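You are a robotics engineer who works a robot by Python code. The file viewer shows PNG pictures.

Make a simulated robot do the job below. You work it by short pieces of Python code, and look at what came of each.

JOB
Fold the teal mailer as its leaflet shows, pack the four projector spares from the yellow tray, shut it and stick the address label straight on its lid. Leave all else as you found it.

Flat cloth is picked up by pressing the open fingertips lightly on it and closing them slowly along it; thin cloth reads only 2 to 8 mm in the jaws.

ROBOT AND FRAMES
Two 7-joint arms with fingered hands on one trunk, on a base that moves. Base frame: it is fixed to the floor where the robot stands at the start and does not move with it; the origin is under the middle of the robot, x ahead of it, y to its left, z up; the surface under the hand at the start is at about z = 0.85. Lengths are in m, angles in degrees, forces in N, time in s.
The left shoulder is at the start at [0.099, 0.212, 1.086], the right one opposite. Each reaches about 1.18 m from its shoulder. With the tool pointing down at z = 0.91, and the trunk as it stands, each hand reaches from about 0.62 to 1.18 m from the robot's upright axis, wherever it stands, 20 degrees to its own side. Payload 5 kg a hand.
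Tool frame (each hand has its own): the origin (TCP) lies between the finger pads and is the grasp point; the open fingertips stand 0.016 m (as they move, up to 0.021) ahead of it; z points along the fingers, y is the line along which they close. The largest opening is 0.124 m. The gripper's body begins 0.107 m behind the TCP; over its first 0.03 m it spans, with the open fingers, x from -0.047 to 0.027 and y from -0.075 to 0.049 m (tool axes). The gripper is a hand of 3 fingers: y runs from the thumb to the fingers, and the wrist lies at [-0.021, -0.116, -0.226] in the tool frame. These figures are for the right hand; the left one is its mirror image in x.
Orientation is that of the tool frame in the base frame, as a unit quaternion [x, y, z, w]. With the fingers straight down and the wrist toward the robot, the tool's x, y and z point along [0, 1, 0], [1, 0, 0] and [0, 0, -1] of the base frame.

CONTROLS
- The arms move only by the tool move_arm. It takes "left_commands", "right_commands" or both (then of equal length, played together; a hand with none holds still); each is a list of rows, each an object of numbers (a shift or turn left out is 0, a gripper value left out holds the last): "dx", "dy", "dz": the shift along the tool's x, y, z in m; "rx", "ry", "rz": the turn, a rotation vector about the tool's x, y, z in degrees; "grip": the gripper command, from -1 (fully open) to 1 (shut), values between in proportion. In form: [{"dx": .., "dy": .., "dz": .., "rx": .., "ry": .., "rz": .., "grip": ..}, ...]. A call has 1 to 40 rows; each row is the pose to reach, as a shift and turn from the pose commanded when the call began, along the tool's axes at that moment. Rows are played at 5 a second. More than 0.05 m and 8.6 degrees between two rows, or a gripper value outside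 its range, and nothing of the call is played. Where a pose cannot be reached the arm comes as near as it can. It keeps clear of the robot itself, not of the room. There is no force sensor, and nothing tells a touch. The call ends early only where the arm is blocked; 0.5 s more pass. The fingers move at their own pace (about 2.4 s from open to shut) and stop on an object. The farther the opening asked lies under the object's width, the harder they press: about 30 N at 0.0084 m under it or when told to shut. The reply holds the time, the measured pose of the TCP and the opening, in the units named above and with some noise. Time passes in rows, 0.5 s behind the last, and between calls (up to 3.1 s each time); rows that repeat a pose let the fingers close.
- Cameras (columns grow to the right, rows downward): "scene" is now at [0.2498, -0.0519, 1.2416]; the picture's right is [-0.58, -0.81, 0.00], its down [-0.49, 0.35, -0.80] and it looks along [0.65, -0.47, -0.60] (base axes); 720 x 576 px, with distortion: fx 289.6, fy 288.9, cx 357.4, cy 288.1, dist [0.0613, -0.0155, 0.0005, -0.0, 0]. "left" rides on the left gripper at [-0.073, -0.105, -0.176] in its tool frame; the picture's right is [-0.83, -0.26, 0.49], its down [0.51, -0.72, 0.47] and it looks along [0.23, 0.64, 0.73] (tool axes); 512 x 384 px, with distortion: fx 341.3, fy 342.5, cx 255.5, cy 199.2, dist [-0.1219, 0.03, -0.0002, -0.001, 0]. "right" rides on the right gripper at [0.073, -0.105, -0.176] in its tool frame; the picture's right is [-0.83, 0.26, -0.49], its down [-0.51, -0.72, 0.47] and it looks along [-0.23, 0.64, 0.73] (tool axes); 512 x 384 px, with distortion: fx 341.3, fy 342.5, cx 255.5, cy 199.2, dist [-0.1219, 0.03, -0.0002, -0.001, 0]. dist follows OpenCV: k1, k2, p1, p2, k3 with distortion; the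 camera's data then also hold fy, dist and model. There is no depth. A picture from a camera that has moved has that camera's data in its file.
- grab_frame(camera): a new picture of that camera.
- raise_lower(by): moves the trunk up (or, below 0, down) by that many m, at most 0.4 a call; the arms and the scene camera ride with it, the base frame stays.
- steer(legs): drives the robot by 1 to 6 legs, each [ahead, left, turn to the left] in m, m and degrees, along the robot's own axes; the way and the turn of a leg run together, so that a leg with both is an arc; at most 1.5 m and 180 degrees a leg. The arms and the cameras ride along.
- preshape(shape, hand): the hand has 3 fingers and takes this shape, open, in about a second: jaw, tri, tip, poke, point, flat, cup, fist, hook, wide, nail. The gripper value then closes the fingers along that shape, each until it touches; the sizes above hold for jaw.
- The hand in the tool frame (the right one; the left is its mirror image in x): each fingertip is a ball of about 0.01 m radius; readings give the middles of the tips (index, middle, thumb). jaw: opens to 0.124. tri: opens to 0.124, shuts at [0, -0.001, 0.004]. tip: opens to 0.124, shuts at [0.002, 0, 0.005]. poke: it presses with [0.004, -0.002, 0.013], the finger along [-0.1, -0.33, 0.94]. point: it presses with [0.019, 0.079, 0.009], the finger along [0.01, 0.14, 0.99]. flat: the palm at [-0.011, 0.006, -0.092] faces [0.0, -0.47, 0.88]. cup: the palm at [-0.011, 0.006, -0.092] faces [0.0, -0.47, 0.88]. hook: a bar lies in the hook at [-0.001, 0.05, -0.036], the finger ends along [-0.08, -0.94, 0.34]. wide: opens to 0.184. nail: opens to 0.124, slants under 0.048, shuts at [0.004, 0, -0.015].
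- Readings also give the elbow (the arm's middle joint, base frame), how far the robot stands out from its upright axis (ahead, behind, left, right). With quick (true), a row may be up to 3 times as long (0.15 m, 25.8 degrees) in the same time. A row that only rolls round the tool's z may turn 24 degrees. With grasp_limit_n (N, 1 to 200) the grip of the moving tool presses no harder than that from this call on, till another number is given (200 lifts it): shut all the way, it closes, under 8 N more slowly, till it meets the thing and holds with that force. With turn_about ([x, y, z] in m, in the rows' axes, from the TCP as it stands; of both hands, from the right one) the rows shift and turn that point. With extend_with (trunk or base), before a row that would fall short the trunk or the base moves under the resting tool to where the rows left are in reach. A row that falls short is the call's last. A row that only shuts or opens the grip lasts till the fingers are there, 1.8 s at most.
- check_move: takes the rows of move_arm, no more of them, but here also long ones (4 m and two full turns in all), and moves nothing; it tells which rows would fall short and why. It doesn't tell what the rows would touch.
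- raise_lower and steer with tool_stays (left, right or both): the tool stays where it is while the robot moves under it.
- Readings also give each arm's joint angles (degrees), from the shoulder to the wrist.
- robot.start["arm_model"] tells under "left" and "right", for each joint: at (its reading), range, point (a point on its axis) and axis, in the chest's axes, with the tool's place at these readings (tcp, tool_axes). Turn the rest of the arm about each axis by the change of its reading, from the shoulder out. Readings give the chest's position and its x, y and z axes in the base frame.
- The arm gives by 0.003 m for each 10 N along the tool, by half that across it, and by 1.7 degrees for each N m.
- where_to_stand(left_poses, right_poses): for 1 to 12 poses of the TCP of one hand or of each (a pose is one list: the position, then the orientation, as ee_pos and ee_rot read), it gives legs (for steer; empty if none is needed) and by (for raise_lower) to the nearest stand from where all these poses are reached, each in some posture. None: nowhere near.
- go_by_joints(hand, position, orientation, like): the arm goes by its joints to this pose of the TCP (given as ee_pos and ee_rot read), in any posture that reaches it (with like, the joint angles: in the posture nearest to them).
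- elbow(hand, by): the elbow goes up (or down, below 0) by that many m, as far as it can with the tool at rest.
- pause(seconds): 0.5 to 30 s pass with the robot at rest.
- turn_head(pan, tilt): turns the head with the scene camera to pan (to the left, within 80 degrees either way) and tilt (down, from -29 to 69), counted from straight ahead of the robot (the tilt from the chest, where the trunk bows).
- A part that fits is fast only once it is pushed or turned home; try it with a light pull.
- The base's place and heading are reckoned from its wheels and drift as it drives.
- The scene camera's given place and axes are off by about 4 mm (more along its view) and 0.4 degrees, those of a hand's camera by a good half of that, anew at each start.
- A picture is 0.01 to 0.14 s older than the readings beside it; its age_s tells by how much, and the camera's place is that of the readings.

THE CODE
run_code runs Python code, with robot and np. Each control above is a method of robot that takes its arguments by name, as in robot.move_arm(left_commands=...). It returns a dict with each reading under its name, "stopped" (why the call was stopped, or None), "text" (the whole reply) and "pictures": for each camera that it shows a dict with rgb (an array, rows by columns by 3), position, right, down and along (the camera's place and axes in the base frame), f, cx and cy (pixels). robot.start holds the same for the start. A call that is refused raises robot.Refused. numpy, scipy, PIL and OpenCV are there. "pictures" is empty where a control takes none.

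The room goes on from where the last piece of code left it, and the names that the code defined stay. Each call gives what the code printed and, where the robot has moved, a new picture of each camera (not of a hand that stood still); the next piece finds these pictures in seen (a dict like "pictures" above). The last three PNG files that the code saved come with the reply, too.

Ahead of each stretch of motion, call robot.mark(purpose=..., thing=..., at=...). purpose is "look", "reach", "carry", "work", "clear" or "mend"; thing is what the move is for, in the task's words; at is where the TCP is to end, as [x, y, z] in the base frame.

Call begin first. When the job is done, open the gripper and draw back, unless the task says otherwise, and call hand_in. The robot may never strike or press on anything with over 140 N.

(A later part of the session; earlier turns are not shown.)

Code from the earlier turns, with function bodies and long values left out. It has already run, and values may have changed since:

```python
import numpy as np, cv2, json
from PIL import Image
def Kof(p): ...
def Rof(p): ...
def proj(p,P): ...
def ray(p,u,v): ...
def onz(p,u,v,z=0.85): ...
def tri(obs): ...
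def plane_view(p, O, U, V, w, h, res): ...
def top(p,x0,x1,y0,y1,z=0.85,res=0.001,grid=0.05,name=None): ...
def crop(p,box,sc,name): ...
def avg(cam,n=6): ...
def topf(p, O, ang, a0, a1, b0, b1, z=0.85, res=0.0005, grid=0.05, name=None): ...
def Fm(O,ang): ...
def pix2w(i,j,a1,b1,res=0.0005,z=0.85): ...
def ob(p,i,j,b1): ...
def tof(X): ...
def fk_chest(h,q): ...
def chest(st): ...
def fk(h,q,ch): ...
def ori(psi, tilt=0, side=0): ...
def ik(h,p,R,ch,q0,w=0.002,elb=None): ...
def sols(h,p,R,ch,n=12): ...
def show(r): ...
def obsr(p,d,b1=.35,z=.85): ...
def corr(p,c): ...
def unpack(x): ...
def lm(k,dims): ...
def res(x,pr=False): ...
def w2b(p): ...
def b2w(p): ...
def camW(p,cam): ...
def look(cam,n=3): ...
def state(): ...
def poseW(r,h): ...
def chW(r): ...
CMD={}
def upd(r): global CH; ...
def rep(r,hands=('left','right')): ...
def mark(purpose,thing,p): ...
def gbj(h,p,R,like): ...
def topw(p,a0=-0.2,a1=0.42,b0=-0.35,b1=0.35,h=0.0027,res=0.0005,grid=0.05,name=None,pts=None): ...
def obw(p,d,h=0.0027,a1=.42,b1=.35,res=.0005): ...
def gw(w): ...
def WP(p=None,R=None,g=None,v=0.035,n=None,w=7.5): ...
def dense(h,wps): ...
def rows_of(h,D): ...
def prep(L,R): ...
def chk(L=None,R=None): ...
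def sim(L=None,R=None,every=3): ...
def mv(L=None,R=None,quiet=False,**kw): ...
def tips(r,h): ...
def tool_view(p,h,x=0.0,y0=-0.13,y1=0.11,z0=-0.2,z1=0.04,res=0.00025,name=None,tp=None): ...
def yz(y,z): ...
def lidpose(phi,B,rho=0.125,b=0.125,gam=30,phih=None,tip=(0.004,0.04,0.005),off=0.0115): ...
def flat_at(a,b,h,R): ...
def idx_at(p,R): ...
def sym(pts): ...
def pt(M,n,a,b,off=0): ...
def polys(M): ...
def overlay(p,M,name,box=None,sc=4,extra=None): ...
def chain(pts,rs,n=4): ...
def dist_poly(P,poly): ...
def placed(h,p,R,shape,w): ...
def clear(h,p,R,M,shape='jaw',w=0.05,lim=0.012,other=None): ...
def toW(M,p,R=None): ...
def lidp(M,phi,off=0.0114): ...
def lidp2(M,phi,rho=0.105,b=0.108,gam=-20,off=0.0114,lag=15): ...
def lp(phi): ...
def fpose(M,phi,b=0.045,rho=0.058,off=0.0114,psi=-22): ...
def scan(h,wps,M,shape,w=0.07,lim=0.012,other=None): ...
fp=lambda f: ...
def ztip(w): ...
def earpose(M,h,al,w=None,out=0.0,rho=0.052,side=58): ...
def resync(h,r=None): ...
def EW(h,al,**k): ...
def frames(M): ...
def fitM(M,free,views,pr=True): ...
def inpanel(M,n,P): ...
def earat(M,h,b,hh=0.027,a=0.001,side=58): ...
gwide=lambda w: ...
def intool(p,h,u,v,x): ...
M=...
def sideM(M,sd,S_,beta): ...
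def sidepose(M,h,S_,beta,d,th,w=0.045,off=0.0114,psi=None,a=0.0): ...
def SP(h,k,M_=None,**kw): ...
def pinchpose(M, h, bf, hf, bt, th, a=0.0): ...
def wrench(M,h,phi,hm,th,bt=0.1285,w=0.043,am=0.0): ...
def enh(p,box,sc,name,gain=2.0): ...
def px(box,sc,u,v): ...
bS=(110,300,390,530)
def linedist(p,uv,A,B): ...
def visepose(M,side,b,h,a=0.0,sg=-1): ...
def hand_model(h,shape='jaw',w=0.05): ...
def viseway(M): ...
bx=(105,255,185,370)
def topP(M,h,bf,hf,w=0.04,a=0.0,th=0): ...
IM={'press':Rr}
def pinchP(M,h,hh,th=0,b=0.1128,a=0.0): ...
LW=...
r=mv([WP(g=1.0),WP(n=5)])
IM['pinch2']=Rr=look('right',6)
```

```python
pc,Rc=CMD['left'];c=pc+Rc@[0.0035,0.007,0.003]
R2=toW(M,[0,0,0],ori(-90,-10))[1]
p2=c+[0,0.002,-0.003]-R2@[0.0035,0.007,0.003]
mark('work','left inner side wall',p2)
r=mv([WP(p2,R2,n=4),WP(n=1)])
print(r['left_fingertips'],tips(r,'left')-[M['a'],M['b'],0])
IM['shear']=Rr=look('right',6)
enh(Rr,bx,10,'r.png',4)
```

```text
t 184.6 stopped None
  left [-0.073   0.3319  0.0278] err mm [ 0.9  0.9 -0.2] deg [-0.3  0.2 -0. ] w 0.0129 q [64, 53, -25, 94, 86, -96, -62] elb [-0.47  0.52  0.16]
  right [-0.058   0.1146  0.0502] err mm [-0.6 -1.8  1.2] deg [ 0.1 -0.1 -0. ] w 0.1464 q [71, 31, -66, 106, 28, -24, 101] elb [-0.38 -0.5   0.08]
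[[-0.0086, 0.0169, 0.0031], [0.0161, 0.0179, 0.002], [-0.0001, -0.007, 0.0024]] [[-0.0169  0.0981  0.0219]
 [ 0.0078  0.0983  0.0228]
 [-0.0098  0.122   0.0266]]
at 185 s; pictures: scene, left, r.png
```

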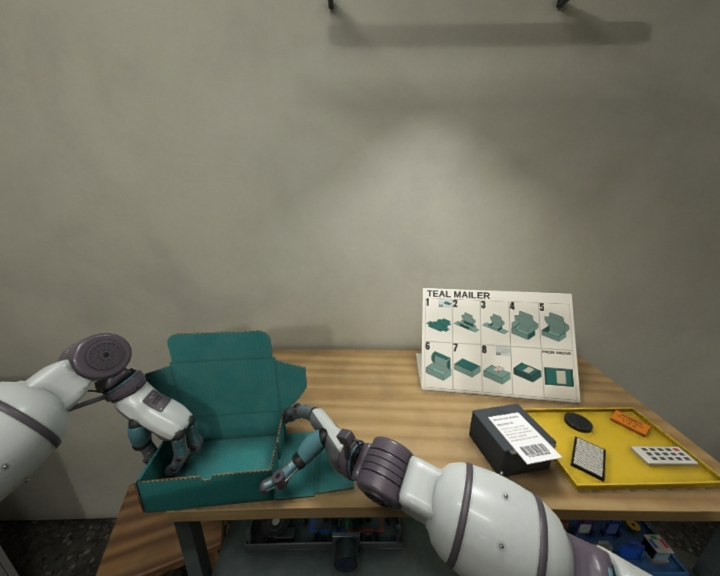

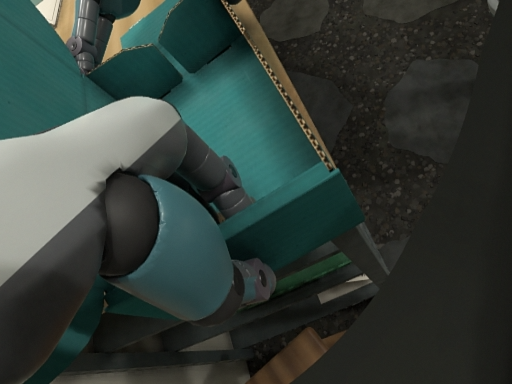

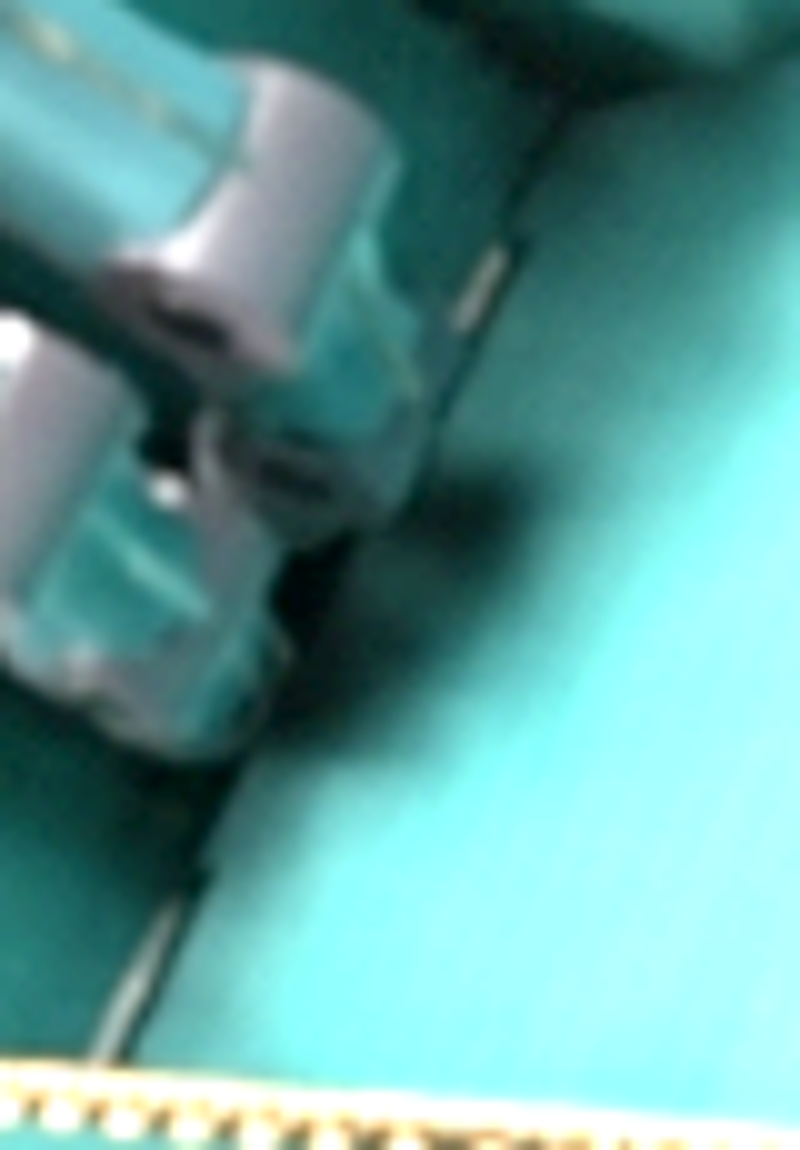

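```python
pc,Rc=CMD['left'];c=pc+Rc@[0.0035,0.005,0.003]
R2=toW(M,[0,0,0],ori(-90,-20))[1]
p2=c+[0,0.001,-0.006]-R2@[0.0035,0.005,0.003]
chk([WP(p2,R2,n=3)])
print(clear('left',p2,R2,M,'wide',0.005,0.004))
r=mv([WP(p2,R2,n=3),WP(n=1)])
print(r['left_fingertips'],tips(r,'left')-[M['a'],M['b'],0])
IM['shear2']=Rr=look('right',6)
enh(Rr,bx,10,'r.png',4)
```

```text
3 rows: every row is in reach
left fingertips at the last pose, as now bent (base frame): [[0.756, 0.14, 0.864], [0.78, 0.132, 0.864], [0.771, 0.159, 0.873]]
[('wrist', 'tuck', 0), ('index', 'base', 1), ('index', 'eFL', -3), ('index', 'SL', 1), ('index', 'IL', -6), ('middle', 'base', 1), ('middle', 'eKL', -3), ('middle', 'SL', 1), ('middle', 'IL', -6), ('thumb', 'eFL', 3), ('thumb', 'SL', 0), ('thumb', 'TL', 4)]
t 185.9 stopped None
  left [-0.0752  0.3329  0.0268] err mm [-1.3  1.6  4.1] deg [-0.9 -0.5 -0. ] w 0.014 q [67, 52, -30, 97, 78, -98, -59] elb [-0.46  0.52  0.16]
  right [-0.0582  0.1147  0.0502] err mm [-0.8 -1.7  1.2] deg [-0.  -0.3 -0. ] w 0.1452 q [71, 31, -66, 106, 28, -24, 101] elb [-0.38 -0.49  0.08]
[[-0.008, 0.017, 0.0029], [0.0158, 0.0182, 0.0019], [-0.0014, -0.0071, 0.0029]] [[-0.0184  0.1002  0.0184]
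 [ 0.0054  0.1001  0.0192]
 [-0.0132  0.1233  0.0264]]
at 186 s; pictures: scene, left, r.png
```

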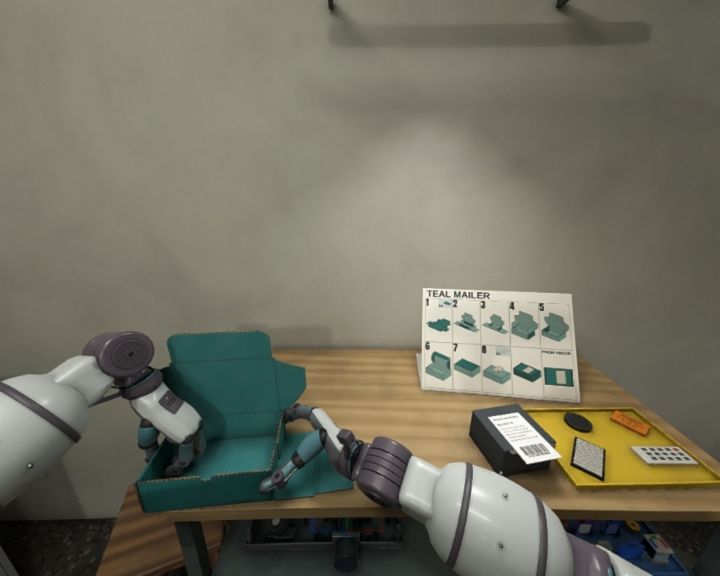

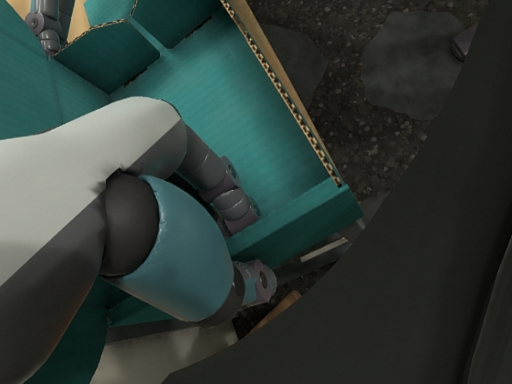

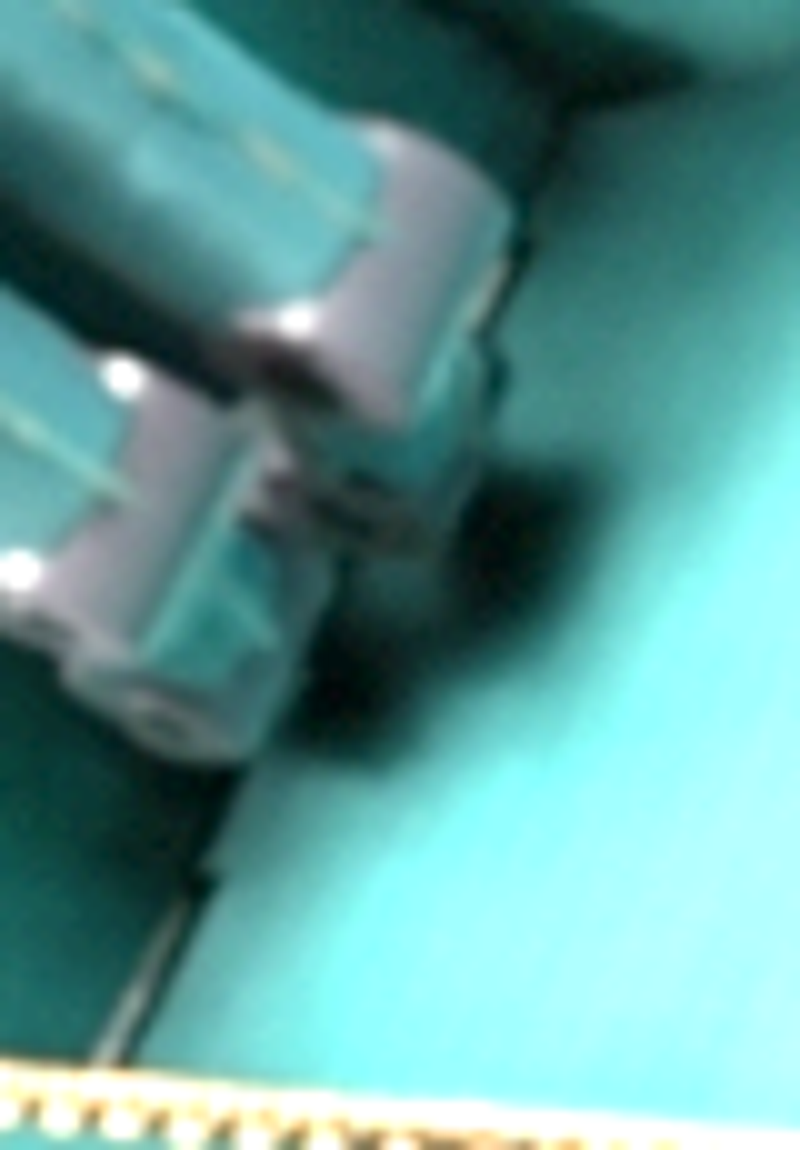

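```python
pe,Re=pinchP(M,'left',0.05,0,b=0.107)
mark('clear','left inner side wall',pe)
r=mv([WP(g=gwide(0.045)),WP(n=1),WP(pe,Re)])
print(r['left_fingertips'],tips(r,'left')-[M['a'],M['b'],0])
IM['rel2']=Rr=look('right',6)
enh(Rr,bx,10,'r.png',4)
```

```text
t 188.4 stopped None
  left [-0.0732  0.3253  0.0542] err mm [0.4 1.5 1.2] deg [-0.1 -0.2 -0.1] w 0.0504 q [62, 53, -20, 92, 94, -95, -64] elb [-0.48  0.52  0.15]
  right [-0.0587  0.1162  0.0496] err mm [-1.4 -0.2  0.6] deg [ 0.1 -0.2 -0.3] w 0.1463 q [71, 31, -66, 106, 28, -24, 101] elb [-0.38 -0.49  0.08]
[[-0.0087, 0.036, 0.0049], [0.0163, 0.0333, 0.0047], [-0.0005, -0.0334, 0.003]] [[-0.016   0.0716  0.0493]
 [ 0.0088  0.0758  0.0496]
 [-0.0118  0.1414  0.0511]]
at 188 s; pictures: scene, left, r.png
```

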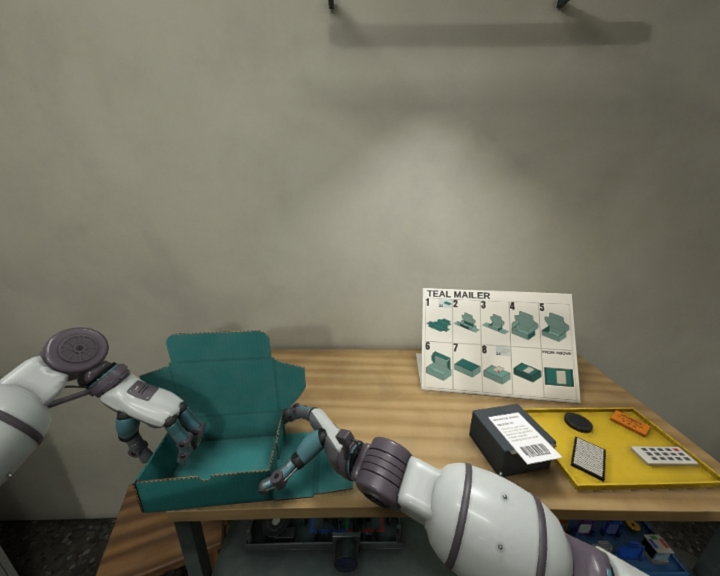

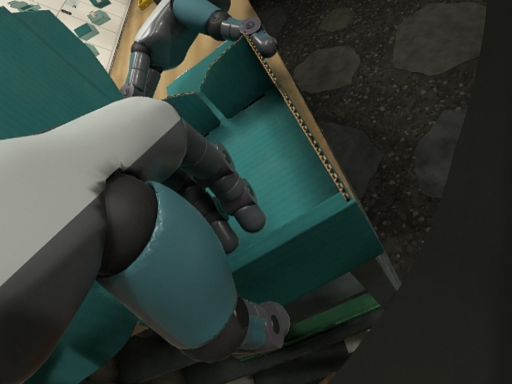

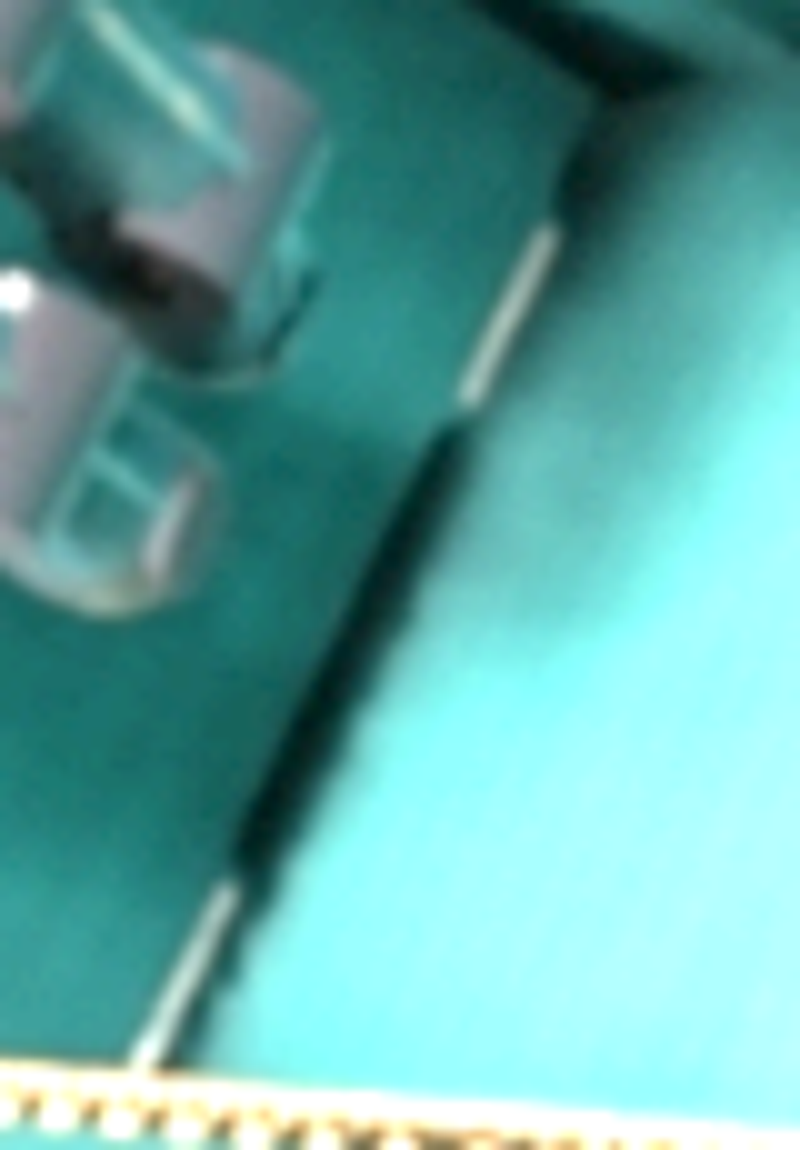

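```python
def enhim(p,box,sc,gain=3.0):
    im=np.clip((p['rgb'].astype(float)/255*gain),0,1)**0.8*255
    im=Image.fromarray(im.astype(np.uint8)).crop(box);return im.resize((int(im.width*sc),int(im.height*sc)),Image.BICUBIC)
b2=(20,215,190,384)
def grid(ims,name,nc=2):
    w,h=ims[0].size;nr=-(-len(ims)//nc);G=Image.new('RGB',(w*nc,h*nr))
    for i,im in enumerate(ims): G.paste(im,((i%nc)*w,(i//nc)*h))
    G.save(name)
grid([enhim(IM[k],b2,4.2,3.5) for k in['press','free','shear2','rel2']],'g.png')
Ll=look('left',4);enh(Ll,(200,130,400,330),6,'l.png',2.2)
S=look('scene',10);enh(S,(130,420,220,520),11,'s.png',3)
```

```text
at 188 s; pictures: g.png, l.png, s.png
```

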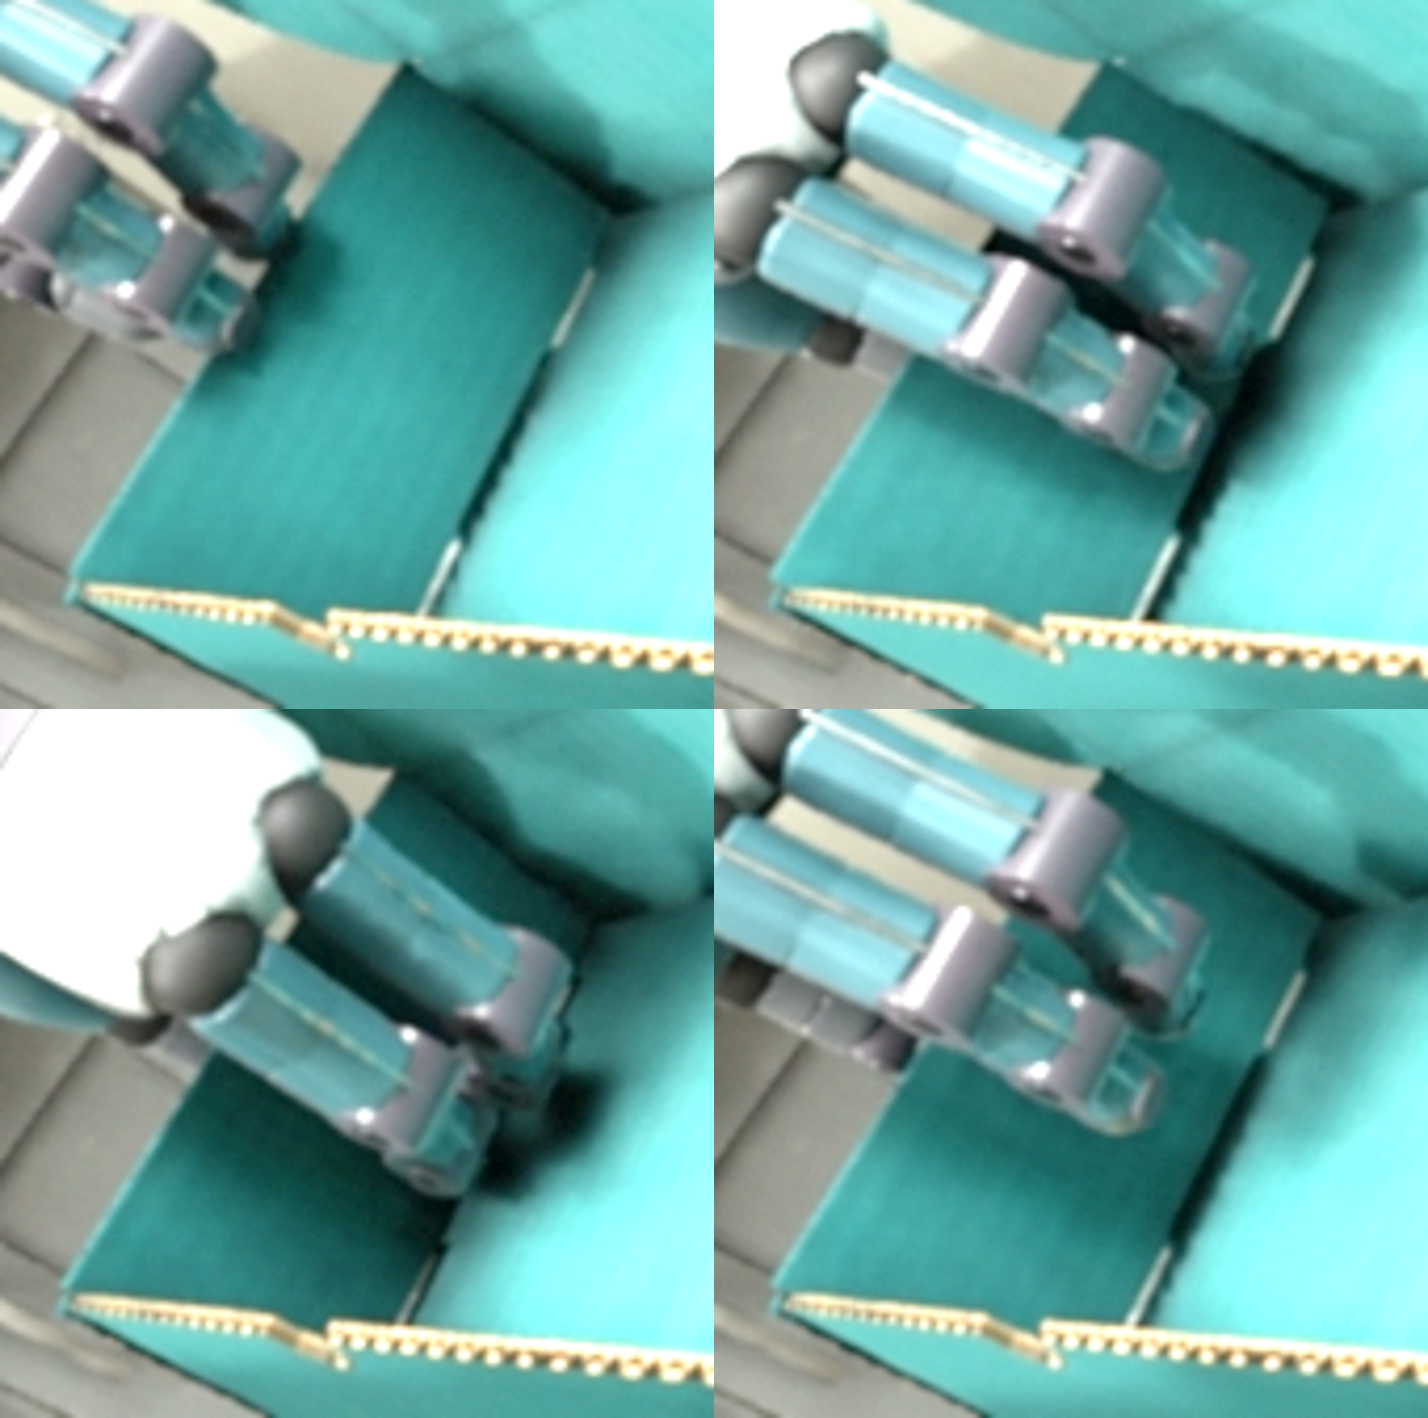

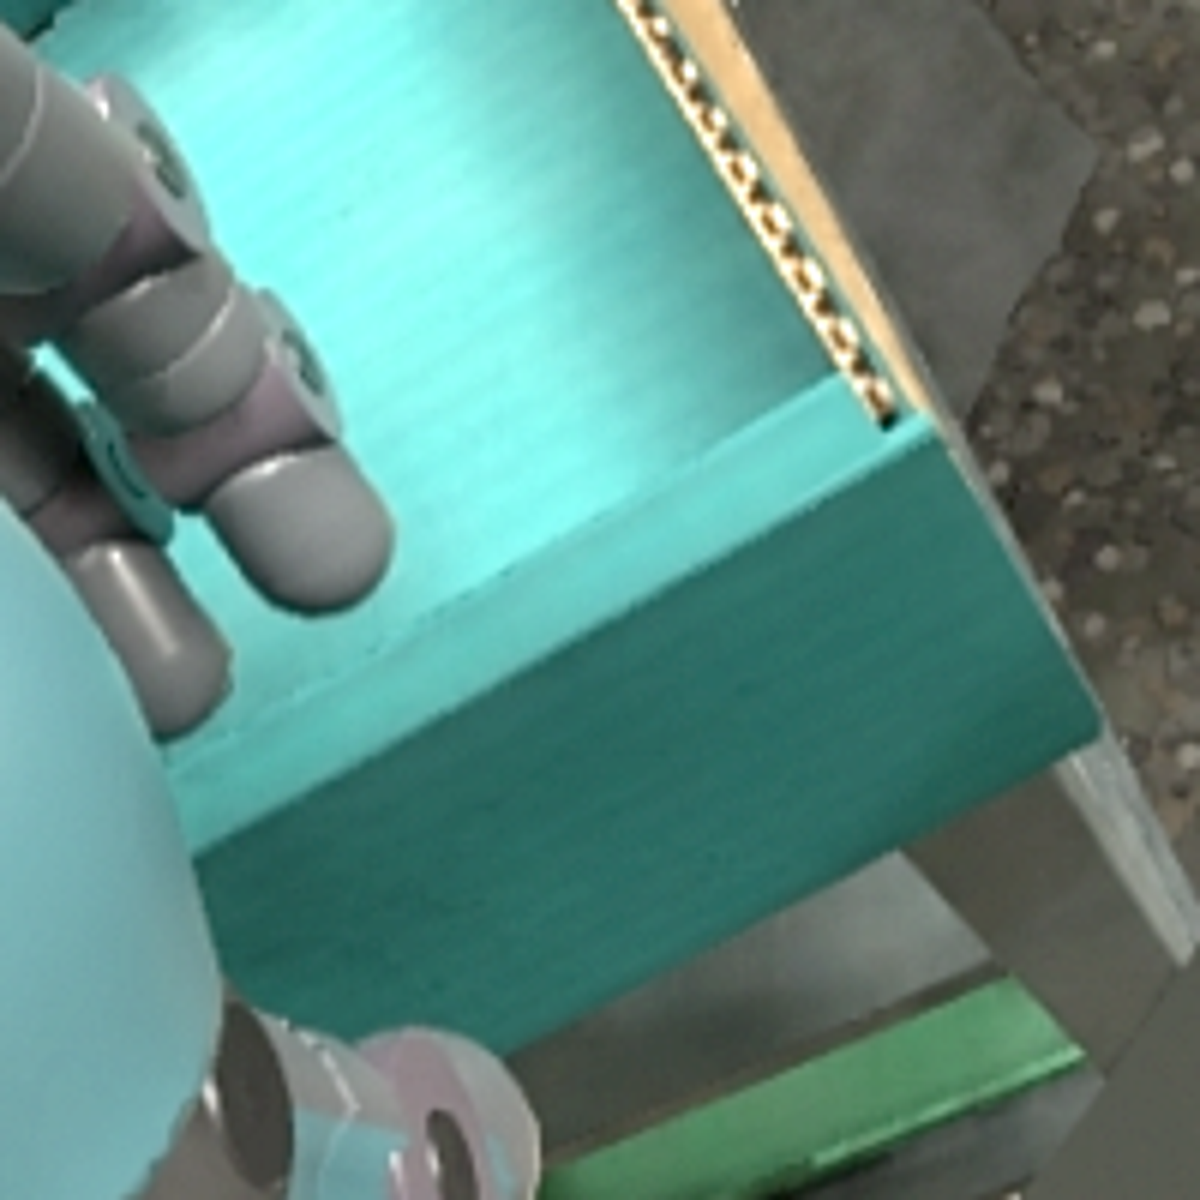

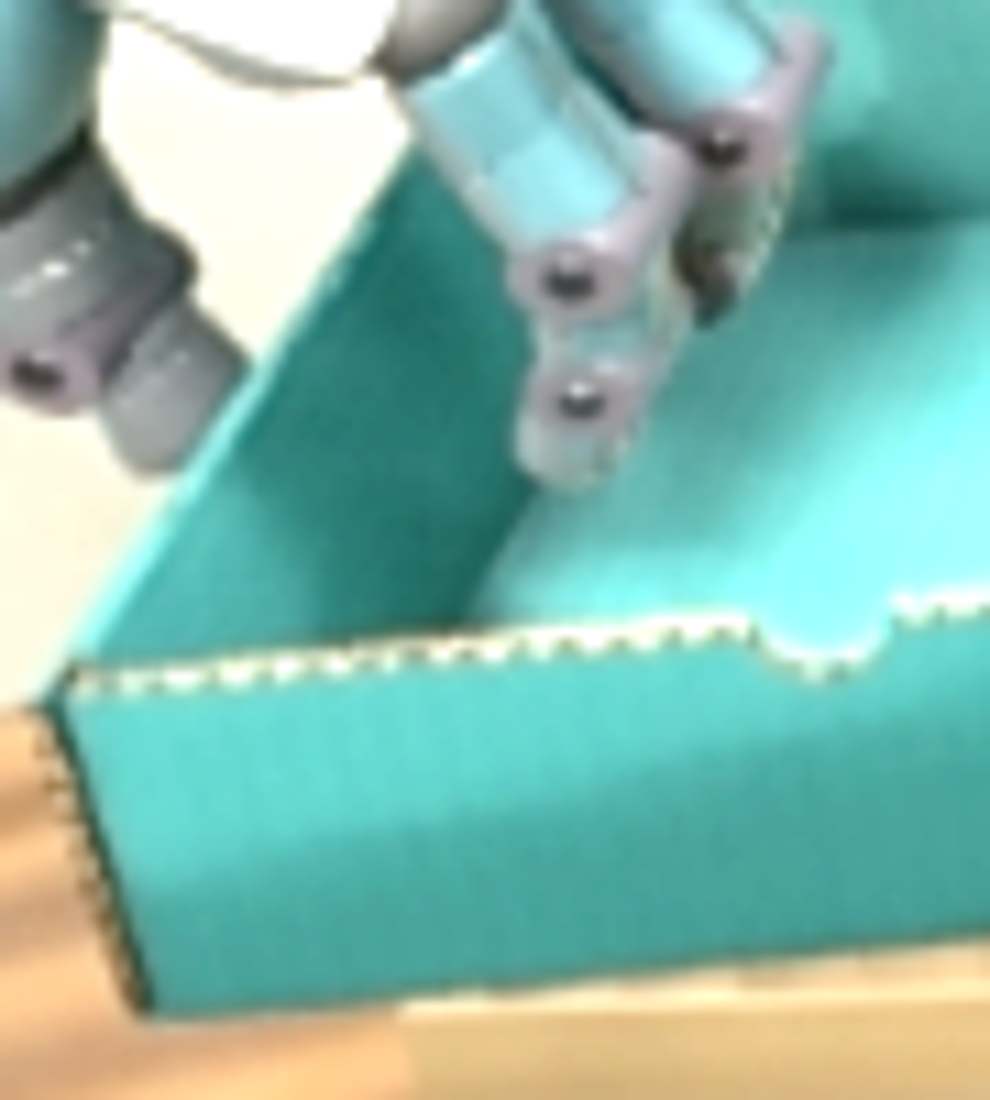

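```python
mark('mend','front and back wall of the mailer',CMD['right'][0])
r=mv(None,[WP(g=gwide(0.153)),WP(n=2)])
print(r['right_fingertips'])
IM['loose']=Rr=look('right',6);Ll=look('left',3);IM['looseL']=Ll
grid([enhim(IM[k],b2,4.2,3.5) for k in['rel2','loose']],'g.png')
enh(Ll,(200,130,400,330),6,'l.png',2.2)
S=look('scene',4);overlay(S,dict(M,F=88,K=88),'s.png',box=bS,sc=5)
```

```text
t 189.8 stopped None
  left [-0.0732  0.3249  0.0541] err mm [0.4 1.1 1.1] deg [ 0.  -0.2 -0.1] w 0.0468 q [62, 53, -20, 92, 94, -95, -64] elb [-0.48  0.52  0.15]
  right [-0.0586  0.1161  0.0493] err mm [-1.2 -0.3  0.3] deg [ 0.2 -0.1 -0.1] w 0.1531 q [71, 31, -66, 106, 28, -24, 101] elb [-0.38 -0.49  0.08]
[[0.0091, 0.0861, -0.0046], [-0.0152, 0.0862, -0.0046], [-0.0004, -0.0874, -0.0071]]
s.png box (110, 300, 390, 530) sc 5
at 190 s; pictures: scene, right, left, g.png, l.png, s.png
```

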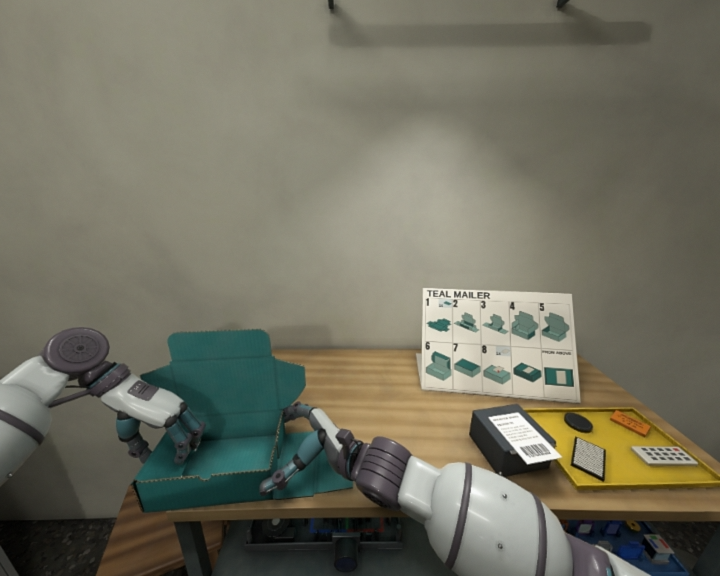

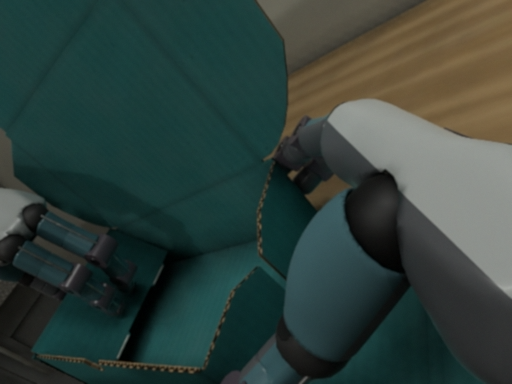

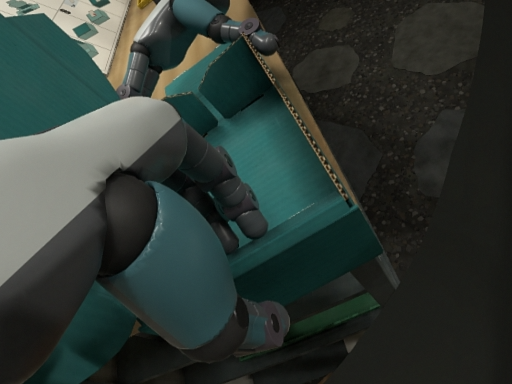

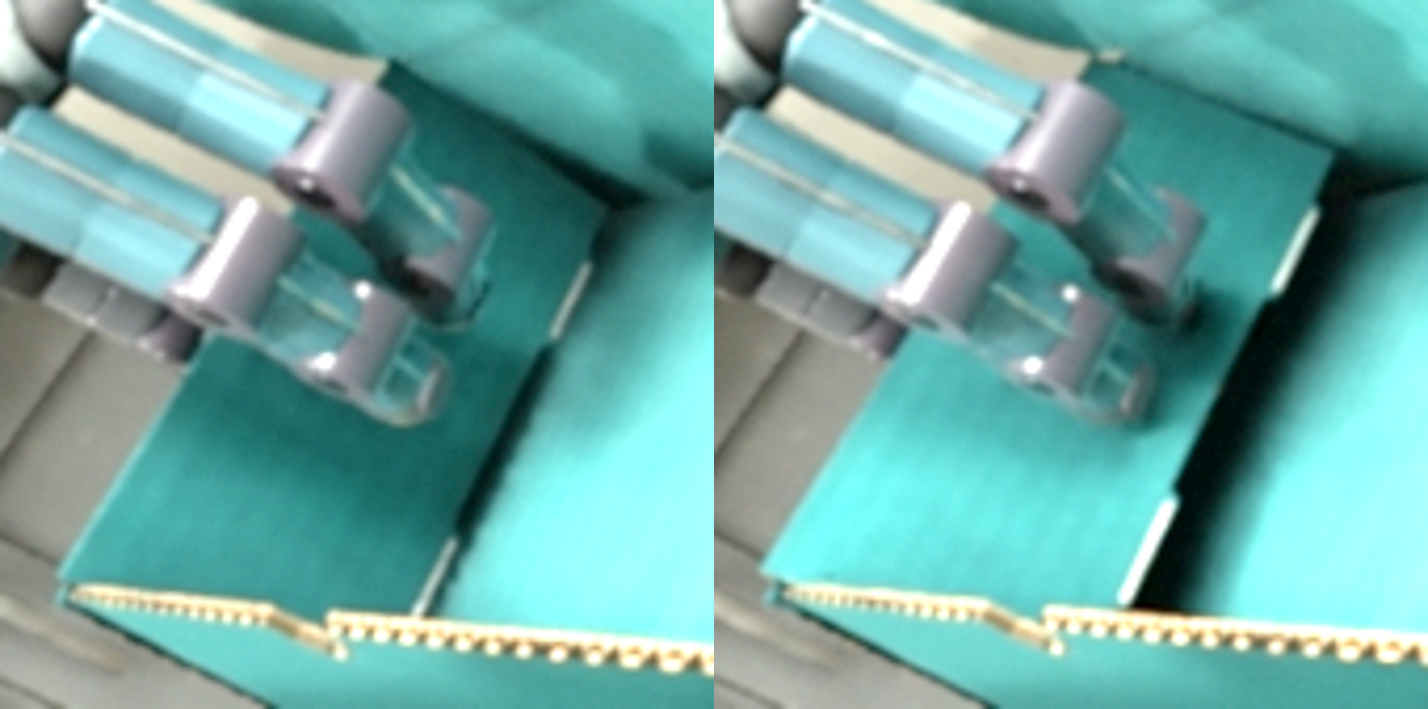

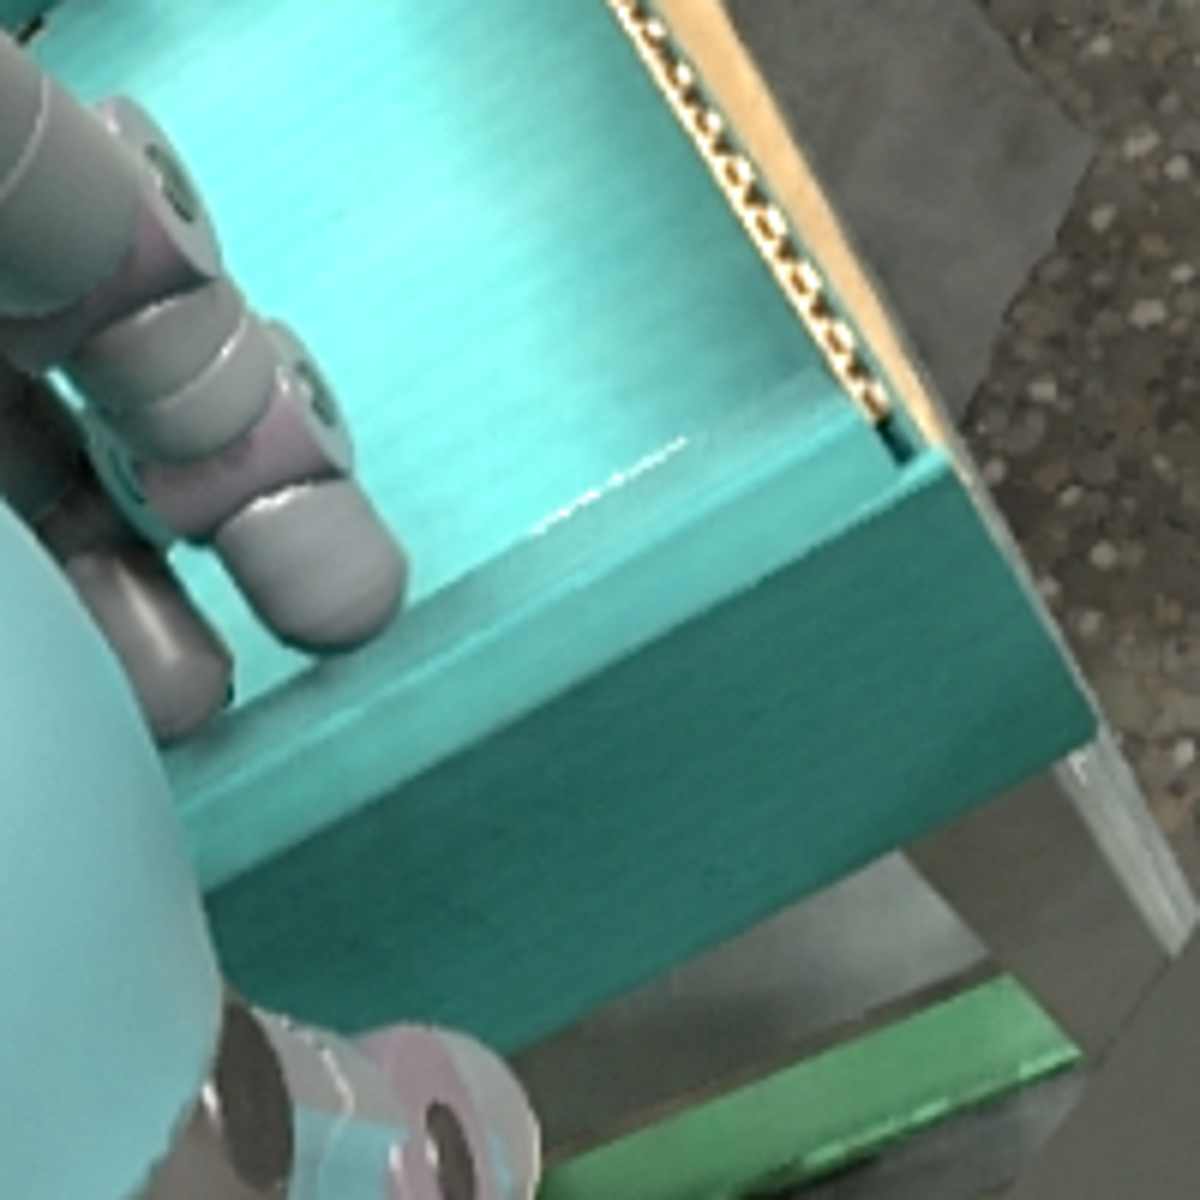

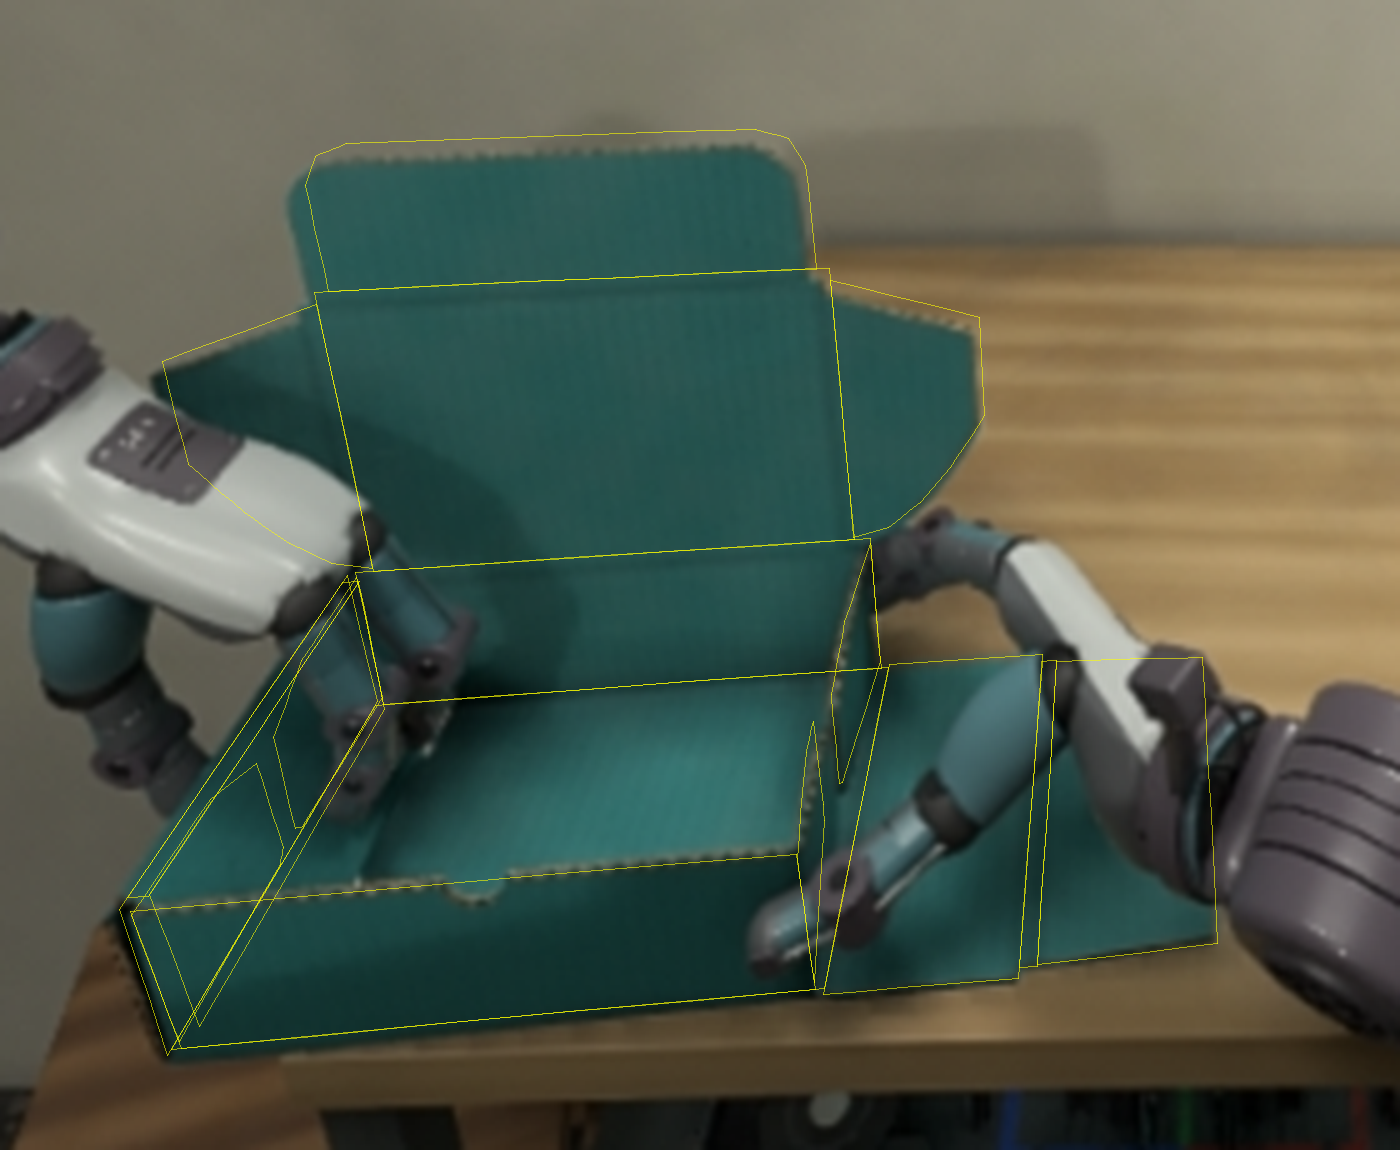

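```python
M.update(a=-0.0655,b=0.2172,yaw=3.2)
pa,Ra,wa=pinchpose(M,'left',0.070,0.038,0.128,8)
pb,Rb,wb=pinchpose(M,'left',0.080,0.030,0.127,8)
pd,Rd=pinchP(M,'left',0.027,5,b=0.1125)
mark('work','left inner side wall',pd)
r=mv([WP(pa,Ra,gwide(wa)),WP(pb,Rb,gwide(0.024),n=2),WP(pd,Rd,gwide(0.006),n=3),WP(n=5)],[WP(g=gwide(0.157))])
print(r['left_fingertips'],r['right_fingertips'],tips(r,'left')-[M['a'],M['b'],0])
IM['light']=Rr=look('right',6);Ll=look('left',3);IM['lightL']=Ll
enh(Rr,bx,10,'r.png',4);enh(Ll,(200,130,400,330),6,'l.png',2.2)
```

```text
t 192.8 stopped None
  left [-0.0741  0.3299  0.0299] err mm [ 1.2  0.3 -0.1] deg [-0.2 -0.3  0.1] w 0.0127 q [59, 52, -18, 89, 97, -93, -69] elb [-0.49  0.52  0.14]
  right [-0.0589  0.1161  0.0494] err mm [-1.5 -0.4  0.4] deg [ 0.2 -0.1 -0.1] w 0.1561 q [71, 31, -66, 106, 28, -24, 101] elb [-0.38 -0.49  0.08]
[[-0.0092, 0.0122, 0.0041], [0.0155, 0.0133, 0.0029], [-0.0006, -0.0092, 0.0013]] [[0.0075, 0.0873, -0.0065], [-0.0155, 0.0879, -0.005], [-0.0009, -0.0889, -0.0082]] [[-0.017   0.0997  0.0269]
 [ 0.0077  0.1001  0.0283]
 [-0.0097  0.1217  0.0278]]
at 193 s; pictures: scene, right, left, r.png, l.png
```

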